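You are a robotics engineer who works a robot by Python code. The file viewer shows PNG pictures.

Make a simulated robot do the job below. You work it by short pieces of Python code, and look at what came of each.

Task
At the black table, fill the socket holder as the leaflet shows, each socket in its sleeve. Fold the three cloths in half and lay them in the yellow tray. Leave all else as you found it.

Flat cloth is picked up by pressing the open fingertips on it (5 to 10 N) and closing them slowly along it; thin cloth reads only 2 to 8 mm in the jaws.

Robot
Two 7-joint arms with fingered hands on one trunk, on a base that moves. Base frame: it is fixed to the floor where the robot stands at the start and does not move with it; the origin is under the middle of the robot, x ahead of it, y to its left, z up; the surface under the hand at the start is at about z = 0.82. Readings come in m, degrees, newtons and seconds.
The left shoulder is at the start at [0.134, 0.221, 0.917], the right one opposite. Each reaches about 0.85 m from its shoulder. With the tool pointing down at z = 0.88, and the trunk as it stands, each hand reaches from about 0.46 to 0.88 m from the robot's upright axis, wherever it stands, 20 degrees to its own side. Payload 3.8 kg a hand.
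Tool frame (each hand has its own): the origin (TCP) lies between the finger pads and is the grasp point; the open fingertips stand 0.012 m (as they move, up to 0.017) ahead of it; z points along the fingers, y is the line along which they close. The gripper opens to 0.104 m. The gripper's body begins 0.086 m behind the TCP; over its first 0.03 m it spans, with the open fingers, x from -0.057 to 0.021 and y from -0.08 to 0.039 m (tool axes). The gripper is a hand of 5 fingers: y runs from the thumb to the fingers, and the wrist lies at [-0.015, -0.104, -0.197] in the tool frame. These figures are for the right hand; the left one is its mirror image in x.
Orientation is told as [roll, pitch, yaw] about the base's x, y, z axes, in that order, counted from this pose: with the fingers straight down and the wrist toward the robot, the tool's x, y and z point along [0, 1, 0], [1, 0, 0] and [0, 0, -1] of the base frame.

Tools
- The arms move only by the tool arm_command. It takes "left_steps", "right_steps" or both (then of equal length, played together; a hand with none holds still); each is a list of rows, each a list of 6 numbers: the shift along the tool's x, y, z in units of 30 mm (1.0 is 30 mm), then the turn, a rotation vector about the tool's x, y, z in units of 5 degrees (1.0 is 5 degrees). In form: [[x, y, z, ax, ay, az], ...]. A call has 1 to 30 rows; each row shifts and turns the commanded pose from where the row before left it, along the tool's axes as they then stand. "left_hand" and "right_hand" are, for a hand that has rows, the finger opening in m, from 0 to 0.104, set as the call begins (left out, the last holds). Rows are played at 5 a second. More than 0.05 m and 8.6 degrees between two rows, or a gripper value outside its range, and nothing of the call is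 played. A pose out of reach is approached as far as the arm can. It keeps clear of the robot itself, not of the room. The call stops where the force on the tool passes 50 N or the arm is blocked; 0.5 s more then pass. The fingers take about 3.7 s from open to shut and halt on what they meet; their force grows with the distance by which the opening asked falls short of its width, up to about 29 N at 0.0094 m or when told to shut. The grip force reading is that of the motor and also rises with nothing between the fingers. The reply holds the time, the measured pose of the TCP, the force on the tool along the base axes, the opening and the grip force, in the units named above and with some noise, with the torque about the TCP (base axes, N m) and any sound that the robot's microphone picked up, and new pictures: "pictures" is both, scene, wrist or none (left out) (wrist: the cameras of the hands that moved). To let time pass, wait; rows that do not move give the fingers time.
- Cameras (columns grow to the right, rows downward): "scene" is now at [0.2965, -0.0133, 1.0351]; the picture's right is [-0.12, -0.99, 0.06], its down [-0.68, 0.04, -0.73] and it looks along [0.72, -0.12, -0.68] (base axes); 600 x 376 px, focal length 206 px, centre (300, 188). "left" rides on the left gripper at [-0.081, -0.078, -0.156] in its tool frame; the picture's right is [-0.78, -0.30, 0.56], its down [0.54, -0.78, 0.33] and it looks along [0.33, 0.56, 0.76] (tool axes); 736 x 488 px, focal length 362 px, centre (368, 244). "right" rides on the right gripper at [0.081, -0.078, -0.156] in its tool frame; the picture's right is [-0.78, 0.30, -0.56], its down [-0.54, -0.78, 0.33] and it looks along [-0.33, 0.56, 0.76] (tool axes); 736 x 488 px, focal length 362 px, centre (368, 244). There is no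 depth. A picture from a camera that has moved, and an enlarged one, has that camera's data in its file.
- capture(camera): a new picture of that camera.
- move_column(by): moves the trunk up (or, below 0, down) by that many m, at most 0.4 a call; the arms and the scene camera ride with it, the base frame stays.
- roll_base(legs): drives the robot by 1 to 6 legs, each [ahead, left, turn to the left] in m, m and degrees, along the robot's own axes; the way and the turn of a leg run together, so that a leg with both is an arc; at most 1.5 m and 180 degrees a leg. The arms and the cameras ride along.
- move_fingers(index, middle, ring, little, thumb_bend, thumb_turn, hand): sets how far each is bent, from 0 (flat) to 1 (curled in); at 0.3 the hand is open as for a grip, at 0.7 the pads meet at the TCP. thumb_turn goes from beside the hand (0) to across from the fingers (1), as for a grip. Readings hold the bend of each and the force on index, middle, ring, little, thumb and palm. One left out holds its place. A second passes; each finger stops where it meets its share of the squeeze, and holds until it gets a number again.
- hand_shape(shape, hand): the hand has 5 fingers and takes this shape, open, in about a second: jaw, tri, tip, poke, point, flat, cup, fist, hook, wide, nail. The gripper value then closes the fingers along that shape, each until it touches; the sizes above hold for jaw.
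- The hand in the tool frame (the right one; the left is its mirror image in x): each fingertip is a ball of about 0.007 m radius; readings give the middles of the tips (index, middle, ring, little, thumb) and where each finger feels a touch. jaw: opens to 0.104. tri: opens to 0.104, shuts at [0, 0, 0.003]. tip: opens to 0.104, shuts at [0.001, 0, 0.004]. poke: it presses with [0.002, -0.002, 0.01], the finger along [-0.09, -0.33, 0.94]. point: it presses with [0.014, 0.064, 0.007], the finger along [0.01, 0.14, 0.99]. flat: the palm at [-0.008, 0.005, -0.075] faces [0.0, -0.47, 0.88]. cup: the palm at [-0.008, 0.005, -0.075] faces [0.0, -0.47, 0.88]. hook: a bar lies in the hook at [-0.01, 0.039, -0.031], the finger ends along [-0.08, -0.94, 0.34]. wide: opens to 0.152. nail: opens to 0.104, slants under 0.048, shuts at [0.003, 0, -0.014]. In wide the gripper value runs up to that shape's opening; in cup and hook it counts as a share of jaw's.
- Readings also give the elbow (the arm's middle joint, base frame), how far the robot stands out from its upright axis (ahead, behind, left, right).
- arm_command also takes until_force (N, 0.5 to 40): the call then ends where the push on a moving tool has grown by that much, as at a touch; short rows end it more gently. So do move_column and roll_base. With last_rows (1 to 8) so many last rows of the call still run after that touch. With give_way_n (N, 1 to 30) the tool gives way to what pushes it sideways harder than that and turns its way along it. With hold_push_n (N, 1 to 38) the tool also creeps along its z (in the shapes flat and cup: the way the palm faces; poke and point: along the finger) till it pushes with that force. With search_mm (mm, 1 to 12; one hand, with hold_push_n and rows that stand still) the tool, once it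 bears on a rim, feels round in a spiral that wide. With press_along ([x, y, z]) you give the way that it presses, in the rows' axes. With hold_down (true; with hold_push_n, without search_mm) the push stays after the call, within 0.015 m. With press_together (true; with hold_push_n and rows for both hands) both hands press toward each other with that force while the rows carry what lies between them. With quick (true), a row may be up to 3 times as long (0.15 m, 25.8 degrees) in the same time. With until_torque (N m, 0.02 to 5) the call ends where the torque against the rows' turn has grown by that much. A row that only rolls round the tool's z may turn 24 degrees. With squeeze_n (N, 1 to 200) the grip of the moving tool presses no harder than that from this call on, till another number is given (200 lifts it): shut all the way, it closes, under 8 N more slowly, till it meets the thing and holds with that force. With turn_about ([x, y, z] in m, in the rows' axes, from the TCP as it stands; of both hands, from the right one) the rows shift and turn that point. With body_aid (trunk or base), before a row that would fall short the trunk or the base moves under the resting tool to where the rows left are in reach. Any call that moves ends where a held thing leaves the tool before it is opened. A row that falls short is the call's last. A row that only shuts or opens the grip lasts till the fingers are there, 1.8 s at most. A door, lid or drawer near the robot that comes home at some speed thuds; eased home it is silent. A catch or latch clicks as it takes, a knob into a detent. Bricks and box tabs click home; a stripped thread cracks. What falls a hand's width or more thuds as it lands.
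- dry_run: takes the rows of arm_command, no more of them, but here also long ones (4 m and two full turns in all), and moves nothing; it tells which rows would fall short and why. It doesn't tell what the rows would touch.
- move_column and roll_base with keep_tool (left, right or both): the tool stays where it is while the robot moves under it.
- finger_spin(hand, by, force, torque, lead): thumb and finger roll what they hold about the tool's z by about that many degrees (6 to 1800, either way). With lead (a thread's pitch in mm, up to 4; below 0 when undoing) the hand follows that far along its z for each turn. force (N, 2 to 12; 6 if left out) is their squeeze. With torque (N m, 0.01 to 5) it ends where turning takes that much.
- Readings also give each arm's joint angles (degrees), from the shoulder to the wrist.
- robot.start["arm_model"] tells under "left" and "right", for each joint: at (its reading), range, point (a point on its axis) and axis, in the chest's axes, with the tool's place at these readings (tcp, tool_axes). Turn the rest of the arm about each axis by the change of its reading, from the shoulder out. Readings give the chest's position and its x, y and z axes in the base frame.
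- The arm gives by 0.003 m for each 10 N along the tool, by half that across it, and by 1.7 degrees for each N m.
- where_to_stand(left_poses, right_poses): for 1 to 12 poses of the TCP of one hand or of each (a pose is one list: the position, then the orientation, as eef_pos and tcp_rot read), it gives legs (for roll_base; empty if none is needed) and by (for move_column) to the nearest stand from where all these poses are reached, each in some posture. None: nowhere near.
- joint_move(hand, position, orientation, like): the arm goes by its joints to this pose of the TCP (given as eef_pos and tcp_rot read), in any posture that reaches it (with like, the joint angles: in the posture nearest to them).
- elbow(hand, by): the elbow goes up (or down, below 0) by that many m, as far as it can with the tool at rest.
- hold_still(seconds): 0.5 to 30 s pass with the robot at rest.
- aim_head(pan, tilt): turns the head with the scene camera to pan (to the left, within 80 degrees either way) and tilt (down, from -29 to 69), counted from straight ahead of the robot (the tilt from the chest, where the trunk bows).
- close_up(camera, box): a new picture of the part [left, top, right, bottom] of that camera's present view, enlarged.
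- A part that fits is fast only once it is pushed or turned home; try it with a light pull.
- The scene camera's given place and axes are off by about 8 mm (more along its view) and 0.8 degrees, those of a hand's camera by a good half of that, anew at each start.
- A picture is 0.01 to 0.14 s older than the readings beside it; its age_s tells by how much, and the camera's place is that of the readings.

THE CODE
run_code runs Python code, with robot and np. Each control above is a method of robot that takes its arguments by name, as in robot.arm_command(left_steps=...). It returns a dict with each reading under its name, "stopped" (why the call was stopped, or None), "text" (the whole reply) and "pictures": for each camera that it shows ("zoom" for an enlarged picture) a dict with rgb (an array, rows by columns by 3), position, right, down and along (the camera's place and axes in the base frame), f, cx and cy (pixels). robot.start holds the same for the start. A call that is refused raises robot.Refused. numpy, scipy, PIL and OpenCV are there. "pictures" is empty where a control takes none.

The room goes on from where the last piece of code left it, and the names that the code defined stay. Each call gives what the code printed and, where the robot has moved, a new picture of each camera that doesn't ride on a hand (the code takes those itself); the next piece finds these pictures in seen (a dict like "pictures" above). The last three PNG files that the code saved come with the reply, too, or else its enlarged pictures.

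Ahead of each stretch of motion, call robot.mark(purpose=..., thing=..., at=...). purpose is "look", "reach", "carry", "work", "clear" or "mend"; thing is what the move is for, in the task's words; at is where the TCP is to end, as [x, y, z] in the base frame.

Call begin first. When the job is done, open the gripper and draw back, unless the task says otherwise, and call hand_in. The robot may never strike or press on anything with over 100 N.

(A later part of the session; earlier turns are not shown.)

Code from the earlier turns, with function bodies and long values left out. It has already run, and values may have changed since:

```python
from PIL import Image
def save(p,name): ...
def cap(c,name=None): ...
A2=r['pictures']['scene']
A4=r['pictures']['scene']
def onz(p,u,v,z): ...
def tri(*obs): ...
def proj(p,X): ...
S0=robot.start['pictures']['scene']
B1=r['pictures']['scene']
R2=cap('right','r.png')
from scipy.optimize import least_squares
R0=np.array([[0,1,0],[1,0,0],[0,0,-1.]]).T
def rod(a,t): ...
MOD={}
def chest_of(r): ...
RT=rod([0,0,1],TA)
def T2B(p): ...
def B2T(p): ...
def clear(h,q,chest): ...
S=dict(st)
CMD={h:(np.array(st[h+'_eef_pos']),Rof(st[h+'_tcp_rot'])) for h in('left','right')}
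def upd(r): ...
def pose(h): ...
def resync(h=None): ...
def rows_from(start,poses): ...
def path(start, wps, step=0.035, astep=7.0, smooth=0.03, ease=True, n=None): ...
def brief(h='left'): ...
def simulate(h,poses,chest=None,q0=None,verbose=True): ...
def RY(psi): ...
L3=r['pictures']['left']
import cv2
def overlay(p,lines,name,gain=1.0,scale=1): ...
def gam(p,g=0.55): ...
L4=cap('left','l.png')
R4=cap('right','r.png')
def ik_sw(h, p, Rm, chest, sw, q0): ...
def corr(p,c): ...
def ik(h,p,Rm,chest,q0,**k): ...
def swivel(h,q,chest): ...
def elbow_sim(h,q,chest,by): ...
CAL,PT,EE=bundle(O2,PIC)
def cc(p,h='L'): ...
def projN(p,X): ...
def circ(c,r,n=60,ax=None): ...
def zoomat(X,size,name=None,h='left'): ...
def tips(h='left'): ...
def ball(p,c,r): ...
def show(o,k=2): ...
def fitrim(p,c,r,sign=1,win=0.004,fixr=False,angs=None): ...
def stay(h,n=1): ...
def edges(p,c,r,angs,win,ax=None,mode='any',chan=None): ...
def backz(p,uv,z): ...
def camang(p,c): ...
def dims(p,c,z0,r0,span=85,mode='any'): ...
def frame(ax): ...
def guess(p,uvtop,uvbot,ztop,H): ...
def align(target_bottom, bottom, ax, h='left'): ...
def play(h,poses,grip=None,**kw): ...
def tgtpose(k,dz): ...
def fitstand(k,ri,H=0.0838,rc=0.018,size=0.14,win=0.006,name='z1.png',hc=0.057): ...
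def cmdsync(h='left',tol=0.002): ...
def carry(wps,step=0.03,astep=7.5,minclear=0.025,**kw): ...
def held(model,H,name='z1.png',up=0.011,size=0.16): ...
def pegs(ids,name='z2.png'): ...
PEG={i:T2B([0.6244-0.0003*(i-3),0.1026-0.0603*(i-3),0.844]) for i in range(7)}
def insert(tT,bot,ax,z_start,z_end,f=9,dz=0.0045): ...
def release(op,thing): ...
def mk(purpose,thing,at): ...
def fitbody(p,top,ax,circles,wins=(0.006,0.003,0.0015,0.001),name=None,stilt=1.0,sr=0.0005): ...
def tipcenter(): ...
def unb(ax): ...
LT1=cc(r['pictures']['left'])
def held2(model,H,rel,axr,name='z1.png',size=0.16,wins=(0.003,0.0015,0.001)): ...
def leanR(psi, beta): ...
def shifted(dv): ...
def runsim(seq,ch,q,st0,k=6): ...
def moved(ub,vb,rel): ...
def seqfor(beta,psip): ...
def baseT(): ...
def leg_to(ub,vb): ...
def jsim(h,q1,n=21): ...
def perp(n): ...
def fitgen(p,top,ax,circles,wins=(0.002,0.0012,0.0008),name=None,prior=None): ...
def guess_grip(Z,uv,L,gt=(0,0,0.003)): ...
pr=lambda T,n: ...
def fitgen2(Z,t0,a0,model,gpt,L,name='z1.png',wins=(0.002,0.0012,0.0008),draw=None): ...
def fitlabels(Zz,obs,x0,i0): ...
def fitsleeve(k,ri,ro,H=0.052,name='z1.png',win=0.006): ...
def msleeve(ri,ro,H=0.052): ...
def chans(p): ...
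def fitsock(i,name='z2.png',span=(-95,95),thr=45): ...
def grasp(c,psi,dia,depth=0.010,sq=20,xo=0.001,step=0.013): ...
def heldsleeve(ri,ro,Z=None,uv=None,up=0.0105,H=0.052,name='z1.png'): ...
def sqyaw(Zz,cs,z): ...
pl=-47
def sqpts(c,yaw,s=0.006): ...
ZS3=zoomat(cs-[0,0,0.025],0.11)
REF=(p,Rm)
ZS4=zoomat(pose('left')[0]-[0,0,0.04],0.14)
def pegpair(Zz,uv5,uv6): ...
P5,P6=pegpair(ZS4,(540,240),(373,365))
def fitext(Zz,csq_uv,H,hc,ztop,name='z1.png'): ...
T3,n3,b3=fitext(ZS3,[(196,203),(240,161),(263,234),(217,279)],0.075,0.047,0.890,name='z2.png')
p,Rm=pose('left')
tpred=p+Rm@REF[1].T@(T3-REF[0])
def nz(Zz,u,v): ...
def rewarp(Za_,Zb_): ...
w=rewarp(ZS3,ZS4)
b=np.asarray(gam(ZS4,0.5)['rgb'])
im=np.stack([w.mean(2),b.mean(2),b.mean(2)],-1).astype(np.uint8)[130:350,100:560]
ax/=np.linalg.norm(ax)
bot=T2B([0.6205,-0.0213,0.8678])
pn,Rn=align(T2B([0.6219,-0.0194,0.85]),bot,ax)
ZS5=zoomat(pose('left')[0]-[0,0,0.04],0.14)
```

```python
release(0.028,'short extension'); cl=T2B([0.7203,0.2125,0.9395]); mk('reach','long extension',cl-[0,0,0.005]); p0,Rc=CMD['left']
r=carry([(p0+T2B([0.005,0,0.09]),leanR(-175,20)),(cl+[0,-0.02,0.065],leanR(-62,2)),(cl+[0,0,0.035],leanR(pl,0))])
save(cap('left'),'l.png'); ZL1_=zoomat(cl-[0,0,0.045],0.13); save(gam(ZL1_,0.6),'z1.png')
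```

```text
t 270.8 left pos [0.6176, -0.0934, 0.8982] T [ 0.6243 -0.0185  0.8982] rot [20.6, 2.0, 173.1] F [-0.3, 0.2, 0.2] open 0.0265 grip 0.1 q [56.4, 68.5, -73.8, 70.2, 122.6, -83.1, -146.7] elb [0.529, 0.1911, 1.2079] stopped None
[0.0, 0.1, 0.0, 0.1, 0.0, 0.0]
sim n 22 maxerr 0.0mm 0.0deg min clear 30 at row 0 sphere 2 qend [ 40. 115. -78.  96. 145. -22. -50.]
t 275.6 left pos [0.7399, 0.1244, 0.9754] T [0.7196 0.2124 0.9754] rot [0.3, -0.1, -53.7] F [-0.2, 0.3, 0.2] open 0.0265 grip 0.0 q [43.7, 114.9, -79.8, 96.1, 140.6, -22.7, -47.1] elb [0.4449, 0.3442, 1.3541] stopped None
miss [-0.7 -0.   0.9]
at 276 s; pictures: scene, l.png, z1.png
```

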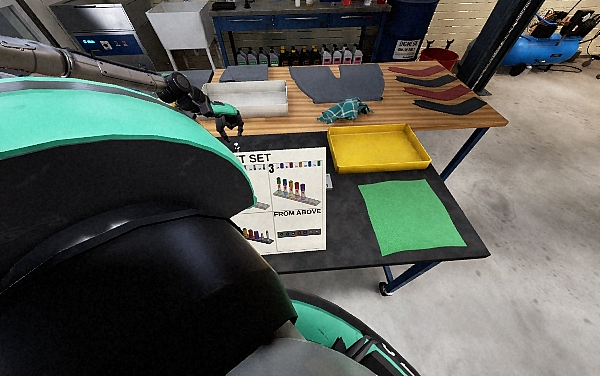

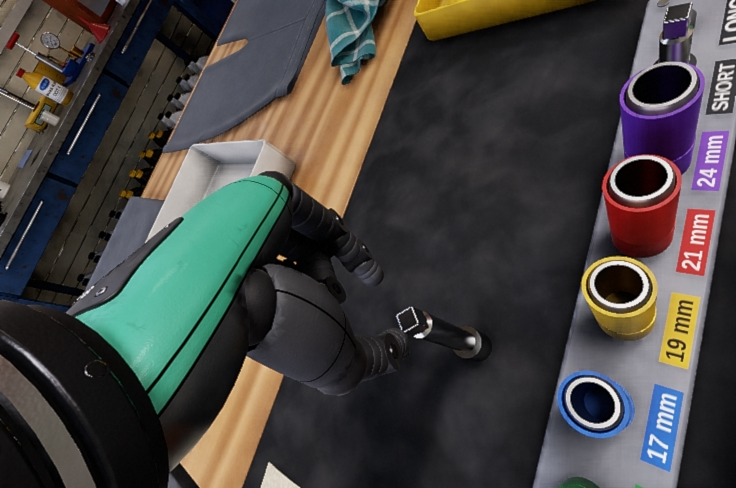

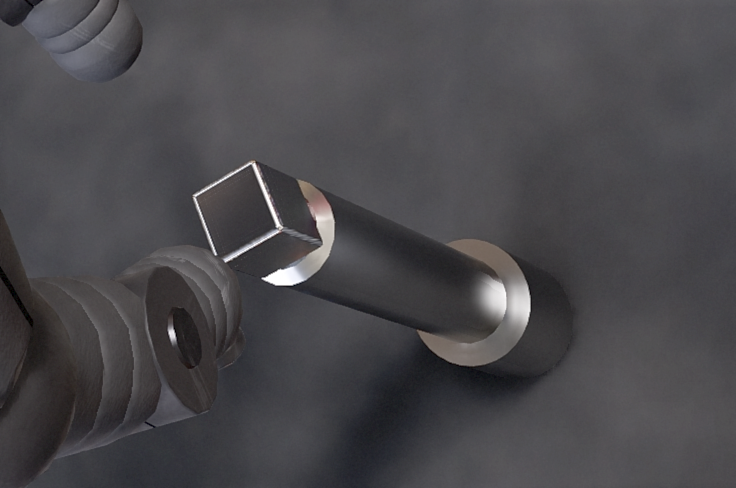

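```python
csl=[(193,196),(254,161),(283,229),(219,261)]
for zt in(0.9395,0.943):
    c,yw=sqyaw(ZL1_,csl,zt); print('  ',dims(ZL1_,c,zt-0.097,0.0125,span=110,mode='down'),dims(ZL1_,c,zt-0.125,0.0125,span=70))
cl,yl=sqyaw(ZL1_,csl,0.9395)
overlay(gam(ZL1_,0.5),[(circ(cl-[0,0,h],r_),(255,255,0)) for h,r_ in[(0.017,0.0087),(0.097,0.0125),(0.125,0.0125)]],'z1.png')
```

```text
centre [0.7212 0.2145 0.9395] sides [11.8 11.8 11.7 11.4] yaw [-138.  134.   40.  -45.] 42.8
   (np.float64(0.8455), np.float64(0.0134), 0.625) (np.float64(0.8142), np.float64(0.0125), 0.3)
centre [0.719  0.2146 0.943 ] sides [11.6 11.6 11.5 11.2] yaw [-138.  134.   40.  -45.] 42.8
   (np.float64(0.8506), np.float64(0.0131), 0.625) (np.float64(0.8331), np.float64(0.0165), 0.525)
centre [0.7212 0.2145 0.9395] sides [11.8 11.8 11.7 11.4] yaw [-138.  134.   40.  -45.] 42.8
at 276 s; pictures: z1.png
```

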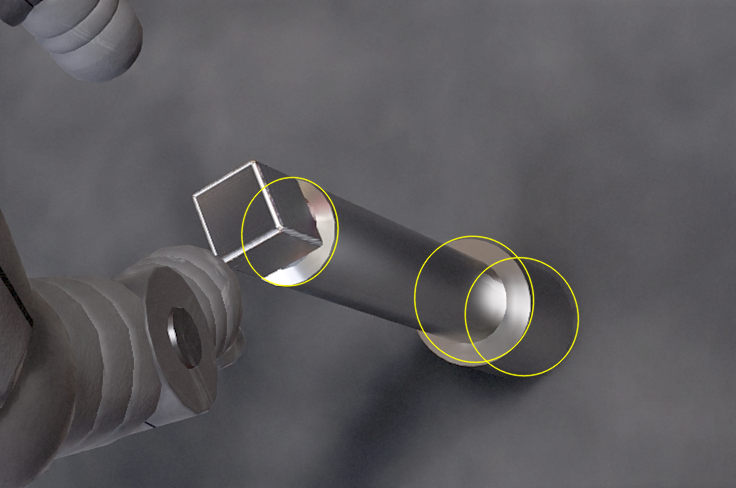

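```python
cl,yl=sqyaw(ZL1_,csl,0.9385); Rs=leanR(yl-90,0)
g=cl-[0,0,0.008]-Rs@[-0.0008,-0.0003,0.0035]
r=play('left',path(CMD['left'],[(g,Rs)],step=0.012),grip=0.024); brief()
r=play('left',stay('left',1),grip=0.0,squeeze_n=12); r=play('left',stay('left',1),grip=0.0); brief(); print(S['left_finger forces'],S['left_fingertips'])
ZL2=zoomat(cl-[0,0,0.045],0.14); p,Rm=pose('left'); REF=(p,Rm); save(gam(ZL2,0.5),'z2.png')
assert S['left_finger forces'][0]>6 and S['left_opening']>0.005
mk('carry','long extension',PEG[6]+[0,0,0.105])
r=carry([(p+[0.003,-0.005,0.065],leanR(yl-95,0)),(T2B([0.705,-0.05,1.005]),leanR(-140,3)),(T2B([0.635,-0.08,1.0]),leanR(-175,5)),(T2B([0.622,-0.0795,0.844+0.142]),leanR(-180,5*0))],pictures='wrist'); save(r['pictures']['left'],'l.png'); print(S['left_finger forces'],S['left_fingertips'])
ZL3=zoomat(pose('left')[0]-[0,0,0.065],0.17); save(gam(ZL3,0.6),'z1.png')
```

```text
centre [0.7218 0.2145 0.9385] sides [11.8 11.8 11.8 11.4] yaw [-138.  134.   40.  -45.] 42.8
t 277.0 left pos [0.7424, 0.126, 0.9331] T [0.7219 0.2143 0.9331] rot [-0.2, 0.3, -53.8] F [-0.6, 0.3, 0.2] open 0.023 grip 0.0 q [47.2, 109.4, -86.3, 91.6, 142.9, -20.7, -51.9] elb [0.459, 0.3381, 1.3291] stopped None
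t 279.1 left pos [0.7429, 0.1261, 0.9342] T [0.7224 0.2144 0.9342] rot [-0.1, 0.3, -53.8] F [0.2, 0.4, 2.7] open 0.0097 grip 11.8 q [47.1, 109.5, -86.1, 91.7, 142.8, -20.7, -51.7] elb [0.459, 0.3381, 1.3291] stopped None
[8.6, 0.1, 0.0, 0.1, 8.6, 0.0] [[-0.0025, 0.01, 0.0038], [0.0094, -0.0037, -0.0582], [0.0249, -0.0056, -0.0649], [0.0373, -0.0059, -0.0692], [-0.0003, -0.0132, 0.0032]]
sim n 21 maxerr 0.0mm 0.0deg min clear 49 at row 20 sphere 2 qend [  71.   51.  -70.   59.  108. -107. -121.]
t 283.9 left pos [0.6071, -0.1523, 0.9862] T [ 0.621  -0.0783  0.9862] rot [-0.2, 0.0, 172.7] F [-0.1, 0.3, -2.3] open 0.0081 grip 12.3 q [68.9, 50.9, -67.1, 59.7, 106.4, -107.6, -120.8] elb [0.531, 0.096, 1.209] stopped None
miss [-0.8  1.3  0.2]
[10.4, 0.0, 0.1, 0.0, 10.3, 0.0] [[-0.0014, 0.0096, 0.0042], [0.0086, -0.0025, -0.0586], [0.0256, -0.0056, -0.0654], [0.0373, -0.0059, -0.0692], [-0.0003, -0.0118, 0.0027]]
at 284 s; pictures: scene, z2.png, l.png, z1.png
```

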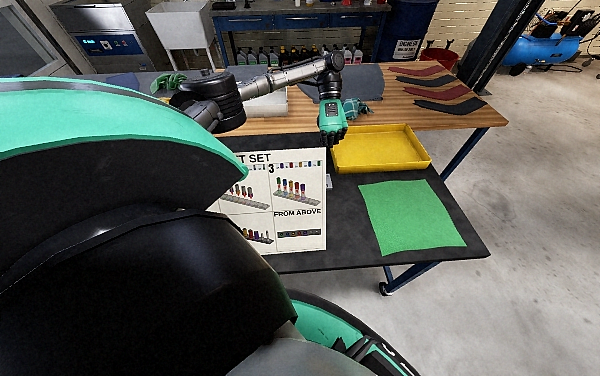

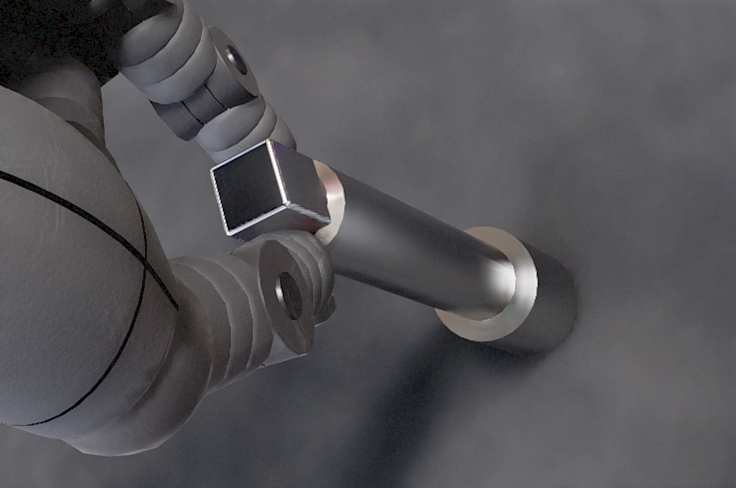

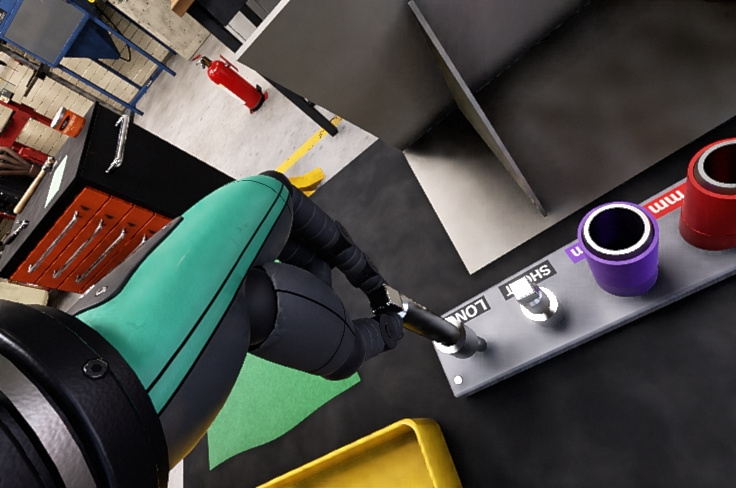

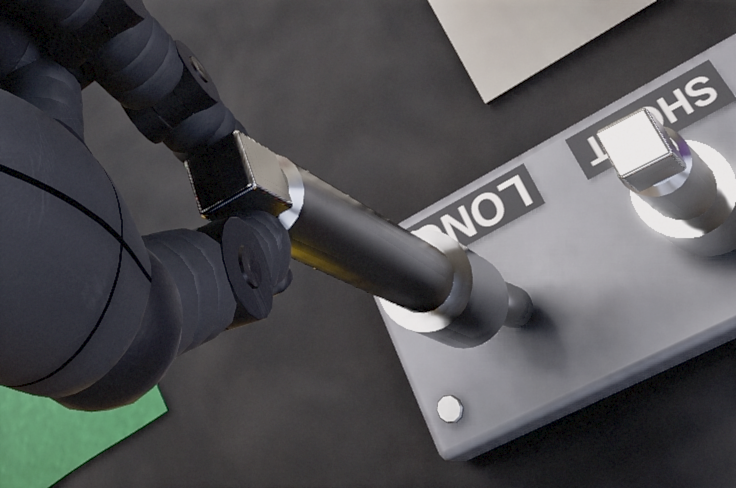

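```python
T3,n3,b3=fitext(ZL2,[(211,170),(269,141),(287,203),(229,234)],0.1235,0.0955,0.9385,name='z2.png')
p,Rm=pose('left'); tpred=p+Rm@REF[1].T@(T3-REF[0]); print('pred top',B2T(tpred),'pred bottom',B2T(p+Rm@REF[1].T@(b3-REF[0])))
T4,n4,b4=fitext(ZL3,[(187,163),(237,133),(254,183),(204,215)],0.1235,0.0955,tpred[2]-0.0005)
sh,_=sqyaw(ZL3,[(597,133),(647,110),(673,151),(621,178)],0.905)
scr=B2T(onz(ZS4,367,476,0.830))-B2T(P6); print('screw rel',scr,'peg by screw',B2T(onz(ZL3,449.5,409,0.831))-scr)
Zp=zoomat(PEG[6]+[0,0,0.005],0.07); pg=T2B([0.6215,-0.0798,0.830])
overlay(gam(Zp,0.7),[(circ(pg,0.006),(255,0,0)),(circ(b4,0.0125,ax=n4),(255,255,0)),(circ(b4+n4*0.028,0.0125,ax=n4),(255,255,0))],'z1.png')
```

```text
top [0.7207 0.2122 0.9385] axis [-0.0053 -0.0166  0.9998] [0.97, 0.83] bottom [0.7213 0.2142 0.815 ]
pred top [ 0.6206 -0.0755  0.9905] pred bottom [ 0.6209 -0.0772  0.867 ]
top [ 0.6214 -0.0747  0.9901] axis [-0.0033  0.0154  0.9999] [0.53, 0.69] bottom [ 0.6218 -0.0766  0.8666]
centre [ 0.6239 -0.0181  0.905 ] sides [11.8 10.7 12.2 11.5] yaw [ 85.  -1. -91. 177.] -2.6
screw rel [ 0.0172 -0.0293 -0.013 ] peg by screw [ 0.6242 -0.0787  0.844 ]
at 284 s; pictures: z2.png, z1.png
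```

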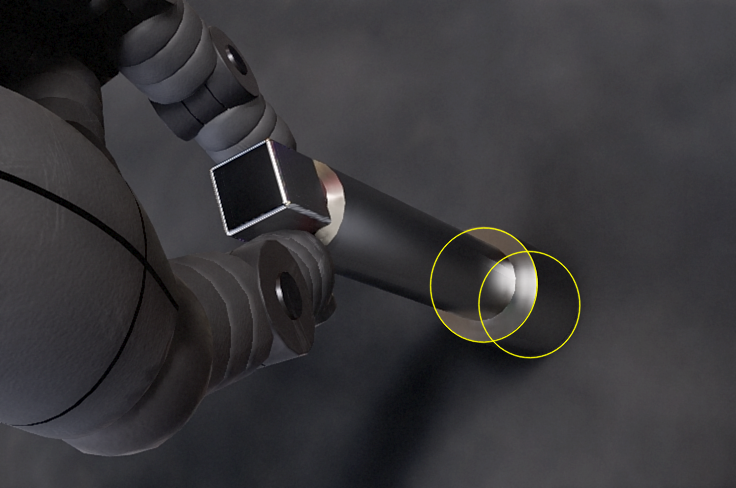

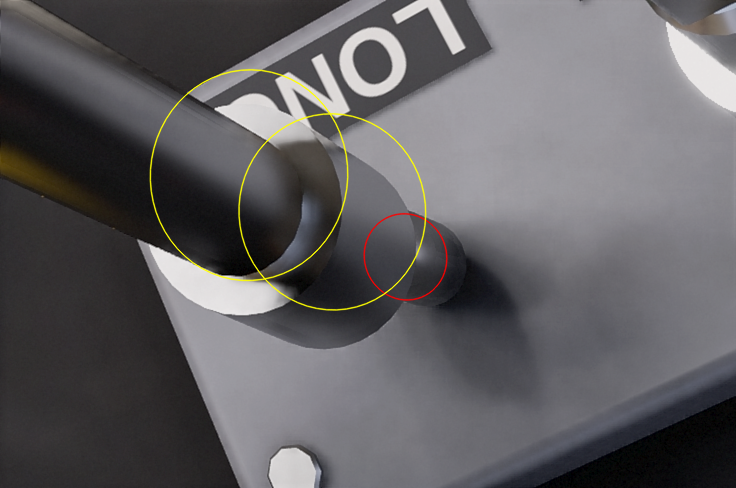

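```python
t0=T4; bb=onz(Zp,324,250,T4[2]-0.1235); a0=(t0-bb)/np.linalg.norm(t0-bb)
T5,n5,q=fitgen(Zp,t0,a0,[(0.0955,0.0125,120,0),(0.1235,0.0125,75,0)],wins=(0.001,0.0007,0.0005),prior=lambda T,n:(T-t0)/0.0003); b5=T5-n5*0.1235
pg,rr,ok=fitrim(Zp,onz(Zp,424,263,0.830),0.006,sign=0,win=0.0008,fixr=True,angs=camang(Zp,pg)+np.linspace(-70,70,30))
print('axis',B2T(n5),q,'bottom',B2T(b5),'peg',B2T(pg),ok)
overlay(gam(Zp,0.7),[(circ(pg,0.006),(255,0,0)),(circ(b5,0.0125,ax=n5),(255,255,0)),(circ(b5+n5*0.028,0.0125,ax=n5),(255,255,0))],'z1.png')
```

```text
axis [-0.0289  0.0449  0.9986] [0.97, 1.0] bottom [ 0.6256 -0.0801  0.8665] peg [ 0.6236 -0.0777  0.83  ] 0.9333333333333333
at 284 s; pictures: z1.png
```

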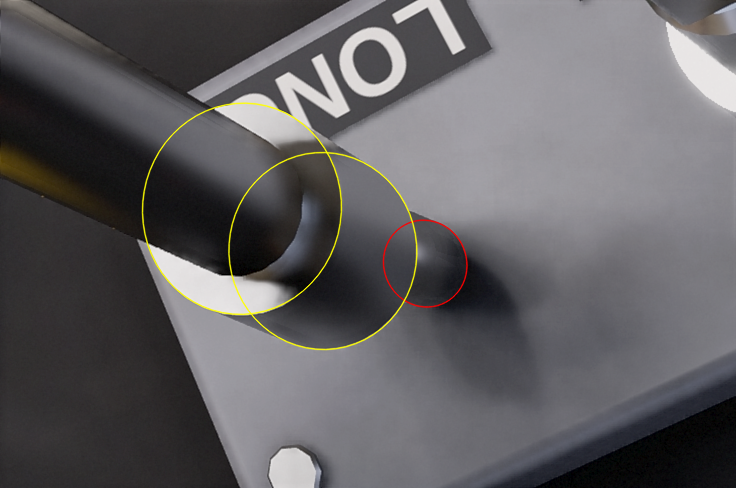

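```python
pn,Rn=align(T2B([0.6238,-0.0782,0.85]),b5,n5); simulate('left',[(pn,Rn),(pn-[0,0,0.022],Rn)])
r=insert((0.6238,-0.0782),b5,n5,0.850,0.822,f=6); print(S['left_finger forces'],S['left_fingertips'])
save(gam(zoomat(pose('left')[0]-[0,0,0.065],0.17),0.6),'z1.png')
```

```text
sim n 2 maxerr 0.0mm 0.0deg min clear 49 at row 1 sphere 23 qend [  68.   45.  -69.   49.  104. -108. -125.]
t 286.5 left pos [0.6085, -0.1567, 0.9515] T [ 0.6229 -0.0825  0.9515] rot [-2.6, -1.4, 172.8] F [-0.2, 0.1, -0.2] open 0.0081 grip 12.4 q [69.0, 45.5, -71.2, 50.4, 105.7, -107.0, -124.8] elb [0.5231, 0.07, 1.2] stopped stopped in row 10 (left hand): the force on the tool changed by as much as was asked; the commanded pose now lies on the row's line, as far along as the tool got
bottom z 0.8318025452845397
[11.3, 0.0, 0.0, 0.0, 10.6, 0.0] [[-0.0014, 0.0096, 0.0042], [0.0086, -0.0025, -0.0586], [0.0256, -0.0056, -0.0654], [0.0373, -0.0059, -0.0692], [-0.0003, -0.0118, 0.0027]]
at 286 s; pictures: scene, z1.png
```

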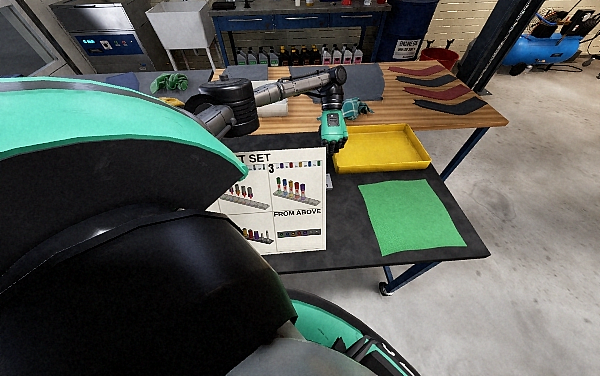

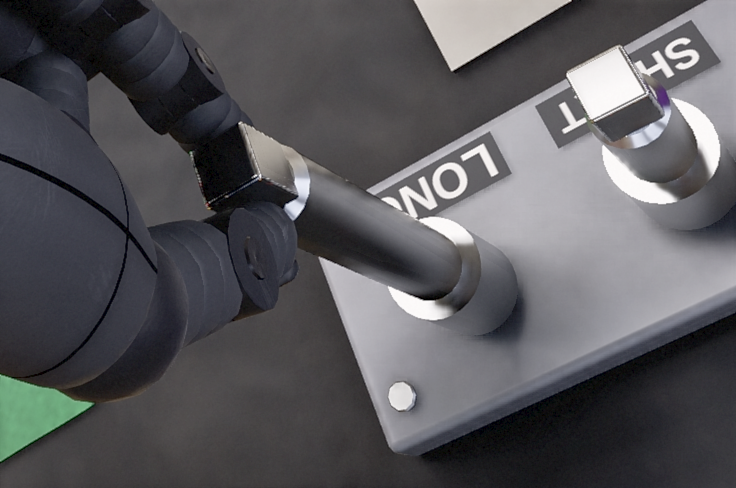

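```python
release(0.028,'long extension'); p0,Rc=CMD['left']
mk('clear','long extension',T2B([0.63,-0.10,1.15]))
r=carry([(p0+[0,0,0.07],RY(-176)),(T2B([0.63,-0.10,1.15]),RY(-120))],grip=0.05,pictures='wrist',astep=8); LHo=cc(r['pictures']['left']); save(LHo,'l.png')
save(zoomat(T2B([0.624,0.0,0.87]),0.32),'z1.png')
```

```text
t 288.2 left pos [0.6081, -0.1566, 0.9512] T [ 0.6225 -0.0824  0.9512] rot [-2.6, -1.4, 172.7] F [-0.2, 0.4, 0.3] open 0.0273 grip 0.0 q [69.0, 45.4, -71.2, 50.3, 105.7, -106.9, -124.9] elb [0.5231, 0.0689, 1.1999] stopped None
[0.0, 0.0, 0.1, 0.1, 0.1, 0.0]
sim n 11 maxerr 0.1mm 0.0deg min clear 42 at row 2 sphere 2 qend [ 78.  69. -60.  83. 114. -86. -56.]
t 290.8 left pos [0.6142, -0.1749, 1.1501] T [ 0.6308 -0.0998  1.1501] rot [-0.2, -0.1, -126.8] F [-0.2, 0.3, 0.1] open 0.0486 grip 0.1 q [76.8, 68.8, -58.7, 82.4, 113.7, -86.2, -56.1] elb [0.539, 0.1791, 1.259] stopped None
miss [0.8 0.1 0.1]
at 291 s; pictures: scene, l.png, z1.png
```

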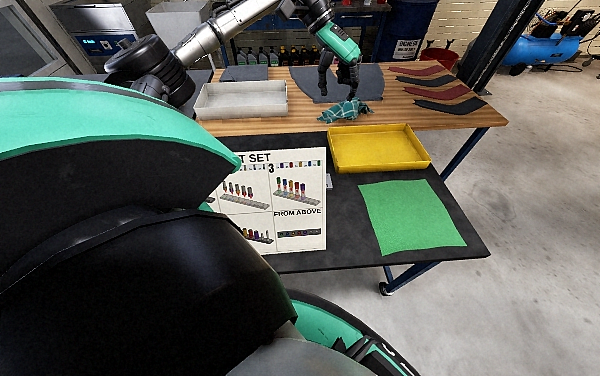

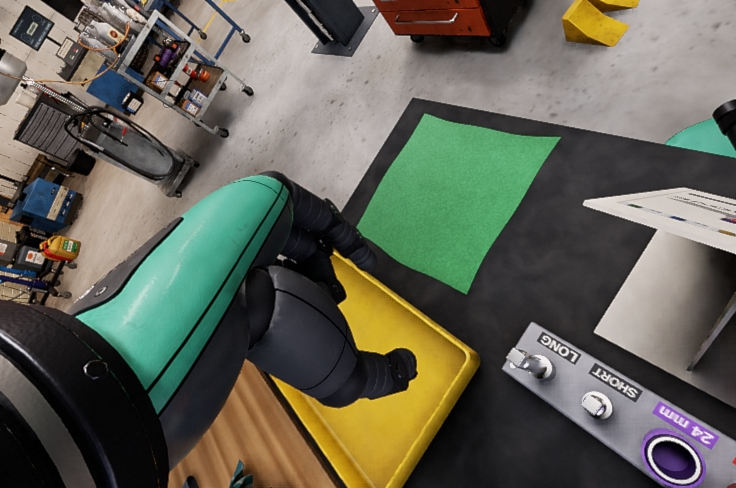

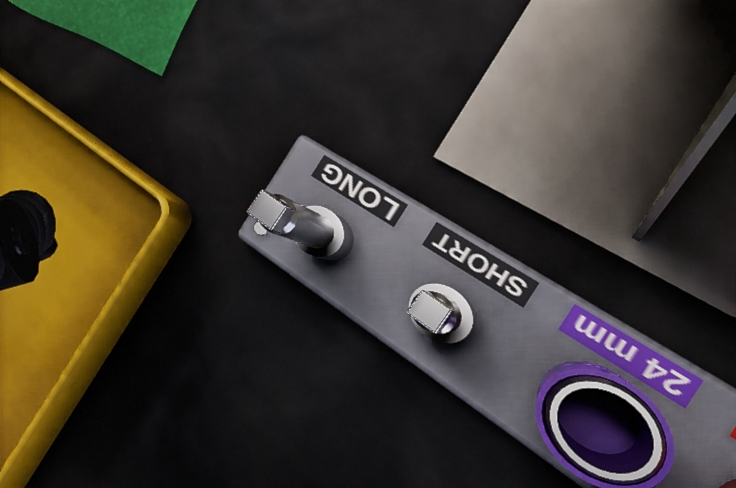

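```python
R4c=cc(R4,'R');R2c=cc(R2,'R');L4c=cc(L4)
for n,o in {'near-left':[(LT1,615,238),(R4c,167,328),(R2c,273,312),(LHo,477,358)],'far-left':[(LT1,318,257),(R4c,245,216),(R2c,333,228)],'far-right':[(LT1,353,14),(R4c,389,307)],'near-right':[(L4c,369,141),(cc(L3),339,137)]}.items():
    X,e=tri(*o); print(n,B2T(X),e)
print('tray foot',B2T(onz(LT1,620,264,0.815)))
print('green',[B2T(onz(LHo,u,v,0.816)) for u,v in[(425,113),(561,137),(467,294)]],B2T(PT['g3']))
def mkchest(x,y,hd,hip):
    th=np.radians(max(0,0.949+11.95*(1.025-hip))**2); Rz=rod([0,0,1],np.radians(hd)); Ry=rod([0,1,0],th)
    return np.array([x,y,0])+Rz@(np.array([-0.032,0,hip])+Ry@[0,0,0.289]),Rz@Ry
def HR(h,lean=9,pitch=0,yaw=0):
    s=1 if h=='left' else -1
    return RT@rod([0,0,1],np.radians(yaw))@rod([0,1,0],np.radians(-pitch))@rod([1,0,0],np.radians(-s*lean))@R0
print(B2T(HR('left')[:,2]),B2T(HR('right',9,20)[:,2]))
for hip,ub in[(0.80,0.03),(0.80,0.05),(0.76,0.03)]:
    b=T2B([ub,-0.345,0]); ch=mkchest(b[0],b[1],-6.9,hip); print('hip',hip,'ub',ub,'shoulder',B2T(ch[0]+ch[1]@MOD['left']['pt'][1]))
    for nm,u,z,pt,vc in[('pinch',0.47,0.826,0,-0.35),('lift',0.47,1.02,10,-0.35),('start',0.69,0.98,15,-0.325),('end',0.83,0.835,20,-0.325),('white',0.775,0.826,0,-0.345)]:
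        out=[]
        for h,s,q0_ in(('left',1,[120,50,-60,90,90,-70,50]),('right',-1,[120,50,-60,90,-90,70,-130])):
            q,e,P=ik_sw(h,T2B([u,vc+s*0.105,z]),HR(h,9,pt),ch,10,np.array(q0_,float)); out.append('e%.0f c%.0f/%d %s'%(e*1000,clear(h,q,ch)[0]*1000,clear(h,q,ch)[1],np.round(q).astype(int)))
        print('  ',nm,out)
```

```text
near-left [ 0.6587 -0.1455  0.8509] [0.007, 0.0016, 0.0055, 0.0029]
far-left [ 0.8663 -0.1495  0.8941] [0.0096, 0.0058, 0.0074]
far-right [ 0.8893 -0.505   0.8595] [0.0027, 0.0027]
near-right [ 0.6611 -0.5149  0.8349] [0.0036, 0.0036]
tray foot [ 0.6593 -0.1479  0.815 ]
green [array([ 0.3447, -0.4765,  0.816 ]), array([ 0.3362, -0.2184,  0.816 ]), array([ 0.5978, -0.2133,  0.816 ])] [ 0.6073 -0.4746  0.8128]
[ 0.     -0.1564 -0.9877] [ 0.3378  0.1564 -0.9281]
hip 0.8 ub 0.03 shoulder [ 0.1027 -0.1239  1.0724]
   pinch ['e0 c104/6 [ 116   58 -114  138   46  -66   96]', 'e0 c313/11 [ 117   60 -115  139 -134   65  -85]']
   lift ['e0 c120/3 [134  61 -94 140  72 -78  85]', 'e0 c351/11 [ 137   63  -96  140 -107   76  -96]']
   start ['e0 c46/17 [ 122   46 -103  100   61  -54   69]', 'e0 c290/11 [ 120   40 -101   98 -122   57 -107]']
   end ['e0 c-18/21 [ 100   25 -102   57   51  -29   63]', 'e0 c350/11 [ 100   19 -102   55 -132   31 -113]']
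   white ['e0 c-2/21 [ 103   22 -101   56   78  -46   45]', 'e0 c358/11 [ 103   22 -101   56 -102   46 -135]']
hip 0.8 ub 0.05 shoulder [ 0.1227 -0.1239  1.0724]
   pinch ['e0 c100/17 [ 117   59 -116  142   44  -67   98]', 'e2 c312/11 [ 118   61 -117  142 -135   66  -84]']
   lift ['e3 c121/3 [134  61 -91 142  75 -80  86]', 'e4 c347/11 [ 136   63  -93  142 -104   79  -96]']
   start ['e0 c43/17 [ 124   49 -103  105   59  -55   71]', 'e0 c290/11 [ 121   43 -101  103 -123   58 -105]']
   end ['e0 c-33/21 [ 101   29 -102   66   45  -32   70]', 'e0 c350/11 [ 101   24 -102   64 -137   34 -107]']
   white ['e0 c-17/21 [ 104   27 -102   65   74  -47   51]', 'e0 c358/11 [ 104   27 -102   65 -106   47 -129]']
hip 0.76 ub 0.03 shoulder [ 0.1201 -0.1239  1.025 ]
   pinch ['e2 c97/17 [ 126   60 -110  142   56  -70   93]', 'e3 c311/11 [ 127   62 -111  142 -123   68  -89]']
   lift ['e0 c120/3 [141  60 -86 138  82 -83  83]', 'e0 c351/11 [144  62 -89 138 -98  81 -99]']
   start ['e0 c39/17 [ 132   47 -102  102   67  -58   67]', 'e0 c290/11 [ 129   42  -99  100 -116   61 -109]']
   end ['e0 c-34/21 [ 109   30 -102   67   52  -35   65]', 'e0 c350/11 [ 109   24 -102   65 -130   37 -112]']
   white ['e0 c-20/21 [ 113   27 -101   65   78  -51   48]', 'e0 c358/11 [ 113   27 -101   65 -102   51 -132]']
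at 291 s; pictures: none, as the robot has not moved
```

```python
for hip,ub,vb,rel in[(0.82,0.04,-0.44,0),(0.82,0.04,-0.48,6),(0.88,0.05,-0.44,0),(0.82,0.03,-0.50,10)]:
    b=T2B([ub,vb,0]); ch=mkchest(b[0],b[1],-6.9+rel,hip); print('hip',hip,'ub',ub,vb,rel,'shoulder',B2T(ch[0]+ch[1]@MOD['left']['pt'][1]))
    for nm,u,z,pt,vc in[('pinch',0.47,0.826,0,-0.35),('start',0.69,0.98,15,-0.335),('end',0.82,0.835,20,-0.335)]:
      for sw in(0,35):
        out=[]
        for h,s,q0_ in(('left',1,[120,50,-60,90,90,-70,50]),('right',-1,[120,50,-60,90,-90,70,-130])):
            q,e,P=ik_sw(h,T2B([u,vc+s*0.105,z]),HR(h,9,pt),ch,sw if h=='left' else 0,np.array(q0_,float)); out.append('e%.0f c%.0f/%d %s'%(e*1000,clear(h,q,ch)[0]*1000,clear(h,q,ch)[1],np.round(q).astype(int)))
        print('  ',nm,sw,out)
```

```text
hip 0.82 ub 0.04 -0.44 0 shoulder [ 0.1047 -0.2189  1.0953]
   pinch 0 ['e0 c104/6 [ 78  81 -82 139  43 -59  73]', 'e0 c313/11 [  96   40 -100  130 -140   78  -79]']
   pinch 35 ['e2 c106/6 [ 138   73 -145  139   44  -51   85]', 'e0 c313/11 [  96   40 -100  130 -140   78  -79]']
   start 0 ['e0 c61/17 [108  59 -91 102  60 -52  56]', 'e0 c300/11 [ 105   28  -88   93 -133   67 -104]']
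   start 35 ['e0 c84/10 [ 149   45 -145  102   71  -28   72]', 'e0 c300/11 [ 105   28  -88   93 -133   67 -104]']
   end 0 ['e0 c17/21 [ 89  36 -89  61  51 -27  49]', 'e0 c354/11 [  91    8  -93   48 -143   37 -109]']
   end 35 ['e0 c35/20 [ 110   30 -130   61   55  -13   78]', 'e0 c354/11 [  91    8  -93   48 -143   37 -109]']
hip 0.82 ub 0.04 -0.48 6 shoulder [ 0.0812 -0.2533  1.0953]
   pinch 0 ['e0 c104/6 [ 81  78 -84 134  49 -55  64]', 'e0 c313/11 [  96   39 -100  130 -140   83  -73]']
   pinch 35 ['e1 c105/6 [ 139   69 -145  134   49  -43   78]', 'e0 c313/11 [  96   39 -100  130 -140   83  -73]']
   start 0 ['e0 c71/16 [107  53 -90  94  65 -48  48]', 'e0 c300/11 [ 105   30  -88   95 -134   71 -100]']
   start 35 ['e0 c84/10 [ 143   41 -140   94   81  -25   59]', 'e0 c300/11 [ 105   30  -88   95 -134   71 -100]']
   end 0 ['e0 c51/20 [ 90  26 -90  48  69 -23  30]', 'e0 c354/11 [  91   13  -93   54 -147   42 -103]']
   end 35 ['e0 c61/20 [ 106   22 -128   48   95  -10   36]', 'e0 c354/11 [  91   13  -93   54 -147   42 -103]']
hip 0.88 ub 0.05 -0.44 0 shoulder [ 0.0935 -0.2189  1.1619]
   pinch 0 ['e0 c104/6 [ 62  76 -82 132  32 -54  77]', 'e0 c313/11 [  85   38 -105  124 -150   72  -77]']
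   pinch 35 ['e1 c105/6 [ 121   66 -145  132   29  -45   98]', 'e0 c313/11 [  85   38 -105  124 -150   72  -77]']
   start 0 ['e0 c68/16 [ 94  58 -90  99  51 -46  59]', 'e0 c300/11 [  95   27  -91   90 -140   61 -101]']
   start 35 ['e0 c84/10 [ 134   45 -143   99   55  -26   85]', 'e0 c300/11 [  95   27  -91   90 -140   61 -101]']
   end 0 ['e0 c42/20 [ 79  28 -89  47  53 -19  45]', 'e0 c354/11 [  81   -2  -95   27 -142   25 -113]']
   end 35 ['e0 c52/20 [  94   24 -128   47   51   -8   80]', 'e0 c354/11 [  81   -2  -95   27 -142   25 -113]']
hip 0.82 ub 0.03 -0.5 10 shoulder [ 0.0553 -0.271   1.0953]
   pinch 0 ['e0 c104/6 [ 86  72 -88 128  53 -53  59]', 'e0 c313/11 [  96   39  -99  129 -140   84  -71]']
   pinch 35 ['e1 c105/6 [ 138   61 -145  128   53  -37   76]', 'e0 c313/11 [  96   39  -99  129 -140   84  -71]']
   start 0 ['e0 c77/16 [107  46 -90  86  70 -46  41]', 'e0 c300/11 [ 106   32  -88   94 -135   72  -99]']
   start 35 ['e0 c84/10 [ 137   36 -135   86   91  -24   48]', 'e0 c300/11 [ 106   32  -88   94 -135   72  -99]']
   end 0 ['e0 c91/19 [ 91  12 -90  25  98 -22  -2]', 'e0 c354/11 [  91   16  -93   54 -148   43 -102]']
   end 35 ['e0 c94/19 [  99    9 -126   25  143  -16  -13]', 'e0 c354/11 [  91   16  -93   54 -148   43 -102]']
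at 291 s; pictures: none, as the robot has not moved
```

```python
def arc_to(ub,vb,rel):
    (u0,v0),r0=baseT(); th=np.radians(rel-r0); mid=np.radians((rel+r0)/2); d=rod([0,0,1],mid).T@[ub-u0,vb-v0,0]; k=(th/2)/np.sin(th/2) if abs(th)>1e-4 else 1
    return [round(float(d[0]*k),4),round(float(d[1]*k),4),round(float(rel-r0),2)]
mk('reach','green cloth',T2B([0.47,-0.245,0.826]))
r=carry([(T2B([0.49,-0.181,1.15]),HR('left',9,0,-55))],grip=0.06,astep=8)
lg=[arc_to(0.04,-0.48,6)]; print(lg)
r=upd(robot.roll_base(legs=lg)); resync(); print(r['stopped'],baseT(),[l for l in r['text'].split('\n') if 'lean' in l])
assert not r['stopped']
r=upd(robot.move_column(by=-0.175)); resync(); print(r['stopped'],S['chest position'],S['trunk travel left (down, up)'],[l for l in r['text'].split('\n') if 'lean' in l]); brief(); brief('right')
r=upd(robot.aim_head(pan=8,tilt=36)); D1=r['pictures']['scene']
LC=cc(cap('left','l.png')); RC_=cc(cap('right','r.png'),'R')
```

```text
sim n 10 maxerr 0.0mm 0.0deg min clear 87 at row 5 sphere 4 qend [ 79.  70. -64. 125.  72. -73.  52.]
t 293.3 left pos [0.4644, -0.2384, 1.1502] T [ 0.4897 -0.1809  1.1502] rot [-9.1, -0.3, -61.9] F [-0.2, 0.2, 0.0] open 0.0586 grip 0.0 q [79.8, 70.3, -65.2, 125.0, 71.6, -72.4, 52.4] elb [0.539, 0.185, 1.2649] stopped None
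miss [-0.3  0.2  0.2]
[[0.1865, -0.5048, 55.2]]
None (array([ 0.037 , -0.4917]), 5.4) []
None [0.0064, -0.4892, 1.1001] [-0.175, 0.282] []
t 299.7 left pos [0.4327, -0.3094, 0.9777] T [ 0.4667 -0.2552  0.9777] rot [-9.1, -0.3, -7.1] F [-0.3, 0.1, 0.2] open 0.0586 grip 0.1 q [61.7, 69.2, -31.4, 134.8, 70.3, -83.9, 52.8] elb [0.1632, -0.004, 1.0351] stopped None
t 299.7 right pos [0.4494, -0.6403, 1.1617] T [ 0.5231 -0.5817  1.1617] rot [-0.3, -0.3, -1.2] F [-0.5, -0.3, -0.1] open 0.1037 grip 0.0 q [114.6, 43.5, -56.3, 109.4, -102.2, 110.9, -121.8] elb [0.257, -0.8981, 1.1589] stopped None
at 301 s; pictures: scene, l.png, r.png
```

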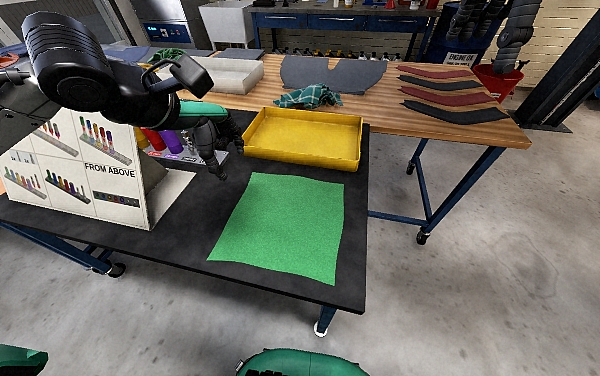

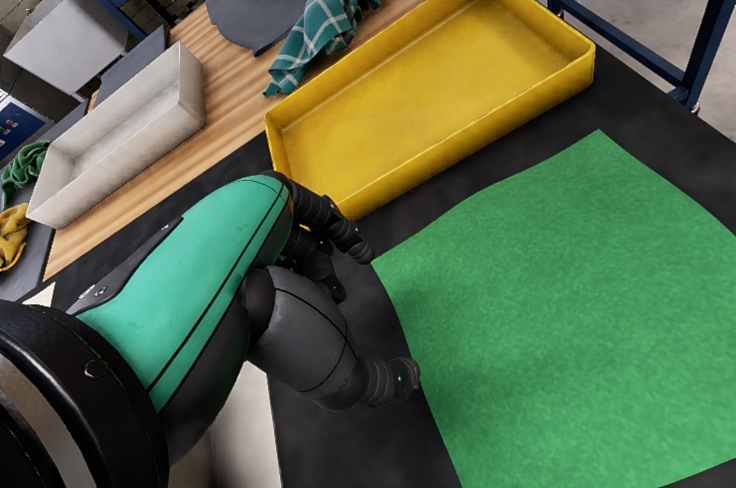

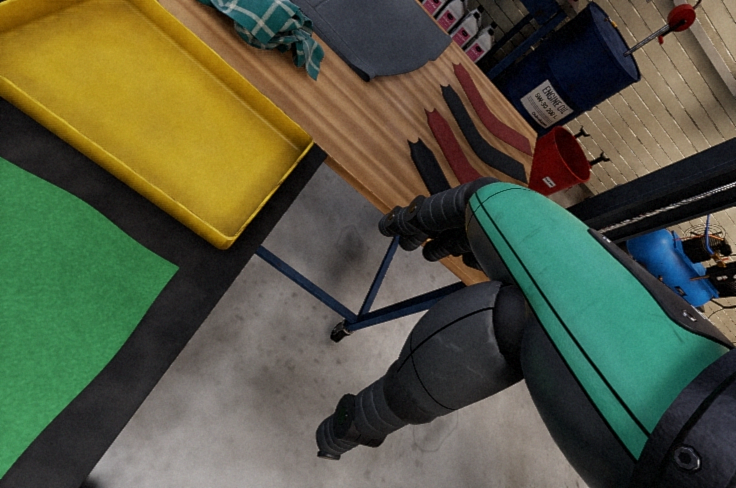

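```python
print('green L',[B2T(onz(LC,u,v,0.816)) for u,v in[(370,262),(598,129)]],'R',B2T(onz(RC_,179,267,0.816)))
X,e=tri((LC,594,44),(RC_,226,246),(L4c,369,141)); print('tray NR rim',B2T(X),e,'foot',B2T(onz(LC,592,84,0.815)))
X2,e=tri((LC,266,116),(R4c,245,216),(R2c,333,228)); print('tray FL rim',B2T(X2),e)
X3,e=tri((LT1,353,14),(RC_,312,141),(R4c,389,307)); print('tray FR rim',B2T(X3),e)
GC=[onz(LHo,467,294,0.816),onz(LC,598,129,0.816),onz(LHo,425,113,0.816),onz(LHo,561,137,0.816)]
SO=[(D1,(252,172),GC[0]),(D1,(344,183),GC[1]),(D1,(335,285),GC[2]),(D1,(207,260),GC[3]),(D1,(149,230),PT['BR']),(D1,(359,162),X),(D1,(264,107),X2),(D1,(363,116),X3),
    (B1,(198,161),PT['TL']),(B1,(345,172),PT['TR']),(B1,(476,291),GC[2]),(B1,(387,283),GC[3]),(B1,(373,213),GC[0]),(B1,(443,217),GC[1]),(A4,(122,57),PT['TL']),(A4,(118,290),PT['BL']),(S0,(374,299),PT['BR']),(S0,(543,341),GC[3]),(S0,(421,170),GC[0]),(A2,(435,120),PT['TR'])]
s=least_squares(lambda c:np.concatenate([proj(corr(p,c),X_)-np.array(uv)-0.5 for p,uv,X_ in SO]+[c[:3]/0.008,c[3:]/0.014]),np.zeros(6),loss='soft_l1',x_scale=0.01); CAL['S']=s.x; print(s.x,np.round(s.fun[:-6].reshape(-1,2),1).tolist())
D1c=cc(D1,'S'); print([B2T(onz(D1c,u+.5,v+.5,0.816)) for u,v in[(252,172),(344,183),(335,285),(207,260)]]); print([B2T(onz(D1c,u+.5,v+.5,0.856)) for u,v in[(241,139),(264,107),(363,116),(359,162)]])
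```

```text
green L [array([ 0.5973, -0.2124,  0.816 ]), array([ 0.604 , -0.4729,  0.816 ])] R [ 0.6052 -0.4725  0.816 ]
tray NR rim [ 0.6542 -0.5003  0.8566] [0.0071, 0.0065, 0.0042] foot [ 0.657  -0.5017  0.815 ]
tray FL rim [ 0.8926 -0.1497  0.8579] [0.0001, 0.0003, 0.0004]
tray FR rim [ 0.8871 -0.5024  0.8605] [0.0018, 0.0026, 0.004]
[-0.0085 -0.0043 -0.0085 -0.0065  0.0106  0.0014] [[1.1, 0.1], [0.3, 1.2], [-0.5, -1.2], [1.1, -1.0], [2.6, 1.7], [-0.7, -0.0], [0.4, 0.5], [-1.1, 0.7], [-2.7, -1.2], [0.7, -0.4], [2.0, 0.1], [0.3, 0.4], [0.6, -0.4], [0.7, 0.8], [-0.8, -0.4], [-2.4, -0.5], [0.6, 3.5], [-0.6, -2.1], [-0.7, -0.0], [0.3, 0.6]]
[array([ 0.5976, -0.2101,  0.816 ]), array([ 0.6082, -0.4718,  0.816 ]), array([ 0.3429, -0.4776,  0.816 ]), array([ 0.3339, -0.2173,  0.816 ])]
[array([ 0.6912, -0.1446,  0.856 ]), array([ 0.8993, -0.1456,  0.856 ]), array([ 0.9013, -0.5065,  0.856 ]), array([ 0.6552, -0.5022,  0.856 ])]
at 301 s; pictures: none, as the robot has not moved
```

```python
HH=('left','right')
def path2(wl,wr,start=None,**k):
    st=start or CMD; n=max(len(path(st['left'],wl,**k)),len(path(st['right'],wr,**k)))
    return {'left':path(st['left'],wl,n=n,**k),'right':path(st['right'],wr,n=n,**k)}
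def steps2(P): return {h+'_steps':rows_from(CMD[h],P[h]) for h in HH}
def check2(P,minclear=0.025):
    ok=True
    for h in HH: o=simulate(h,P[h]); ok&=min(x[2] for x in o)>minclear
    d=robot.dry_run(**steps2(P)); t=[l for l in d['text'].split('\n') if 'fingertips at' not in l]; print(t); return ok and 'every row' in d['text']
def play2(P,grip=None,**kw):
    a=steps2(P)
    if grip is not None: a['left_hand']=a['right_hand']=float(grip)
    r=upd(robot.arm_command(**a,**kw)); resync()
    for l in r['text'].split('\n'):
        if ':' not in l or any(w in l for w in('sound','short','heard','click','thud','stopped')): print('TEXT',l)
    for h in HH: print(h,'T',B2T(S[h+'_eef_pos']),'miss',np.round((pose(h)[0]-P[h][-1][0])*1000,1),'F',S[h+'_wrist_force'],'open',S[h+'_opening'],'grip',S[h+'_grip_force'],'ff',S[h+'_finger forces'],'q',np.round(S[h+'_joint angles']).astype(int).tolist())
    return r
def stay2(n=1): return {h:[CMD[h]]*n for h in HH}
def pair(u,vc,z,pitch=0,half=0.102,yaw=0,lean=7):
    d=rod([0,0,1],np.radians(yaw))@[0,half,0]
    return {'left':(T2B(np.array([u,vc,z])+d),HR('left',lean,pitch,yaw)),'right':(T2B(np.array([u,vc,z])-d),HR('right',lean,pitch,yaw))}
def via(*W,**k): return path2([w['left'] for w in W],[w['right'] for w in W],**k)
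def runsim2(seq,ch,Q,st):
    Q=dict(Q); st=dict(st)
    for W in seq:
        P=via(*W,start=st); s=''
        for h in HH:
            o=simulate(h,P[h],chest=ch,q0=Q[h],verbose=False); Q[h]=o[-1][4]; st[h]=P[h][-1]; j=int(np.argmin([x[2] for x in o]))
            s+=' | e%.0f c%.0f/%d sw%.0f %s'%(max(x[0] for x in o)*1000,o[j][2]*1000,o[j][3],swivel(h,Q[h],ch),np.round(Q[h]).astype(int).tolist())
        print(s)
    return Q
GU,GV,GY=0.4703,-0.345,1.7; TV=-0.325
seq=[[pair(GU,GV,0.90,yaw=GY),pair(GU,GV,0.85,yaw=GY)],[pair(GU,GV,0.826,yaw=GY)],[pair(GU,GV,1.0,10)],[pair(0.70,TV,1.03,25),pair(0.85,TV,0.99,35),pair(0.85,TV,0.945,32)],[pair(0.72,TV,0.835,8)],[pair(0.70,TV,0.95,10)]]
Qn={h:np.array(S[h+'_joint angles']) for h in HH}; ch=chest_of(S)
for by in(0,0.08):
    print(by); Q=dict(Qn); Q['left']=elbow_sim('left',Q['left'],ch,by); runsim2(seq,ch,Q,CMD)
P=via(*seq[0]); print(check2(P))
```

```text
0
 | e0 c104/6 sw-11 [45, 75, -41, 136, 50, -67, 57] | e0 c304/11 sw-11 [86, 35, -85, 128, -140, 92, -84]
 | e0 c105/6 sw-10 [42, 74, -43, 135, 46, -64, 58] | e0 c301/11 sw-11 [84, 35, -88, 127, -144, 90, -83]
 | e0 c104/6 sw-13 [59, 77, -28, 140, 67, -75, 54] | e0 c303/11 sw-7 [99, 30, -72, 132, -130, 107, -84]
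 | e0 c52/19 sw-39 [79, 23, -47, 53, 42, -33, 17] | e0 c283/11 sw-8 [95, 10, -84, 52, -159, 46, -105]
 | e0 c40/19 sw-32 [67, 37, -48, 78, 46, -57, 27] | e0 c303/11 sw-10 [88, 19, -83, 76, -143, 64, -106]
 | e0 c40/19 sw-33 [74, 41, -45, 88, 50, -69, 29] | e0 c284/11 sw-10 [97, 22, -78, 85, -137, 76, -108]
0.08
 | e0 c104/6 sw3 [102, 80, -100, 136, 53, -58, 66] | e0 c304/11 sw-11 [86, 35, -85, 128, -140, 92, -84]
 | e0 c105/6 sw4 [99, 79, -102, 135, 48, -55, 68] | e0 c301/11 sw-11 [84, 35, -88, 127, -144, 90, -83]
 | e0 c104/6 sw-2 [116, 84, -87, 140, 70, -66, 58] | e0 c303/11 sw-7 [99, 30, -72, 132, -130, 107, -84]
 | e0 c48/18 sw3 [100, 30, -93, 53, 58, -19, 42] | e0 c283/11 sw-8 [95, 10, -84, 52, -159, 46, -105]
 | e0 c36/18 sw6 [98, 44, -98, 78, 66, -38, 44] | e0 c303/11 sw-10 [88, 19, -83, 76, -143, 64, -106]
 | e0 c38/18 sw2 [108, 50, -94, 88, 70, -49, 43] | e0 c284/11 sw-10 [97, 22, -78, 85, -137, 76, -108]
sim n 12 maxerr 0.0mm 0.0deg min clear 104 at row 9 sphere 6 qend [ 45.  75. -41. 136.  50. -67.  57.]
sim n 12 maxerr 0.0mm 0.0deg min clear 304 at row 11 sphere 11 qend [  86.   35.  -85.  128. -140.   92.  -84.]
['every row is in reach']
True
at 301 s; pictures: scene
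```

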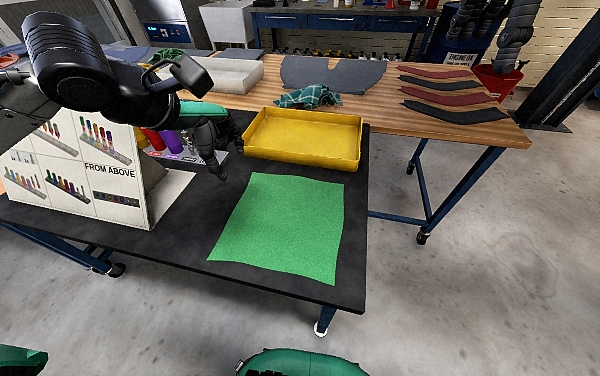

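```python
r=upd(robot.hand_shape(shape='jaw',hand='left')); resync()
P=via(pair(GU,GV,0.90,yaw=GY),pair(GU,GV,0.842,yaw=GY))
r=play2(P,grip=0.046,pictures='wrist',squeeze_n=7); LC=cc(r['pictures']['left']); RC_=cc(r['pictures']['right'],'R')
for h in HH: print([B2T(t) for t in tips(h)])
mid=[T2B([0.466,-0.2148,0.816]),T2B([0.4745,-0.4748,0.816])]
overlay(LC,[(mid,(255,0,0))],'l.png'); overlay(RC_,[(mid,(255,0,0))],'r.png')
```

```text
left T [ 0.4677 -0.2431  0.8417] miss [ 0.4 -0.1 -0.3] F [0.0, 0.0, 0.5] open 0.0462 grip 0.0 ff [0.0, 0.0, 0.0, 0.0, 0.0, 0.1] q [43, 75, -40, 136, 48, -66, 58]
right T [ 0.4726 -0.4469  0.8418] miss [-0.7  0.2 -0.2] F [0.2, -0.1, 0.0] open 0.0459 grip 0.0 ff [0.1, 0.0, 0.0, 0.0, 0.0, 0.1] q [92, 35, -92, 128, -138, 88, -80]
[array([ 0.4979, -0.2479,  0.839 ]), array([ 0.4981, -0.2313,  0.837 ]), array([ 0.4966, -0.2158,  0.8391]), array([ 0.4991, -0.1982,  0.849 ]), array([ 0.4362, -0.2441,  0.8383])]
[array([ 0.5024, -0.4394,  0.8389]), array([ 0.5028, -0.4563,  0.8363]), array([ 0.5047, -0.473 ,  0.8388]), array([ 0.5066, -0.4884,  0.8488]), array([ 0.441 , -0.4475,  0.8392])]
at 305 s; pictures: scene, l.png, r.png
```

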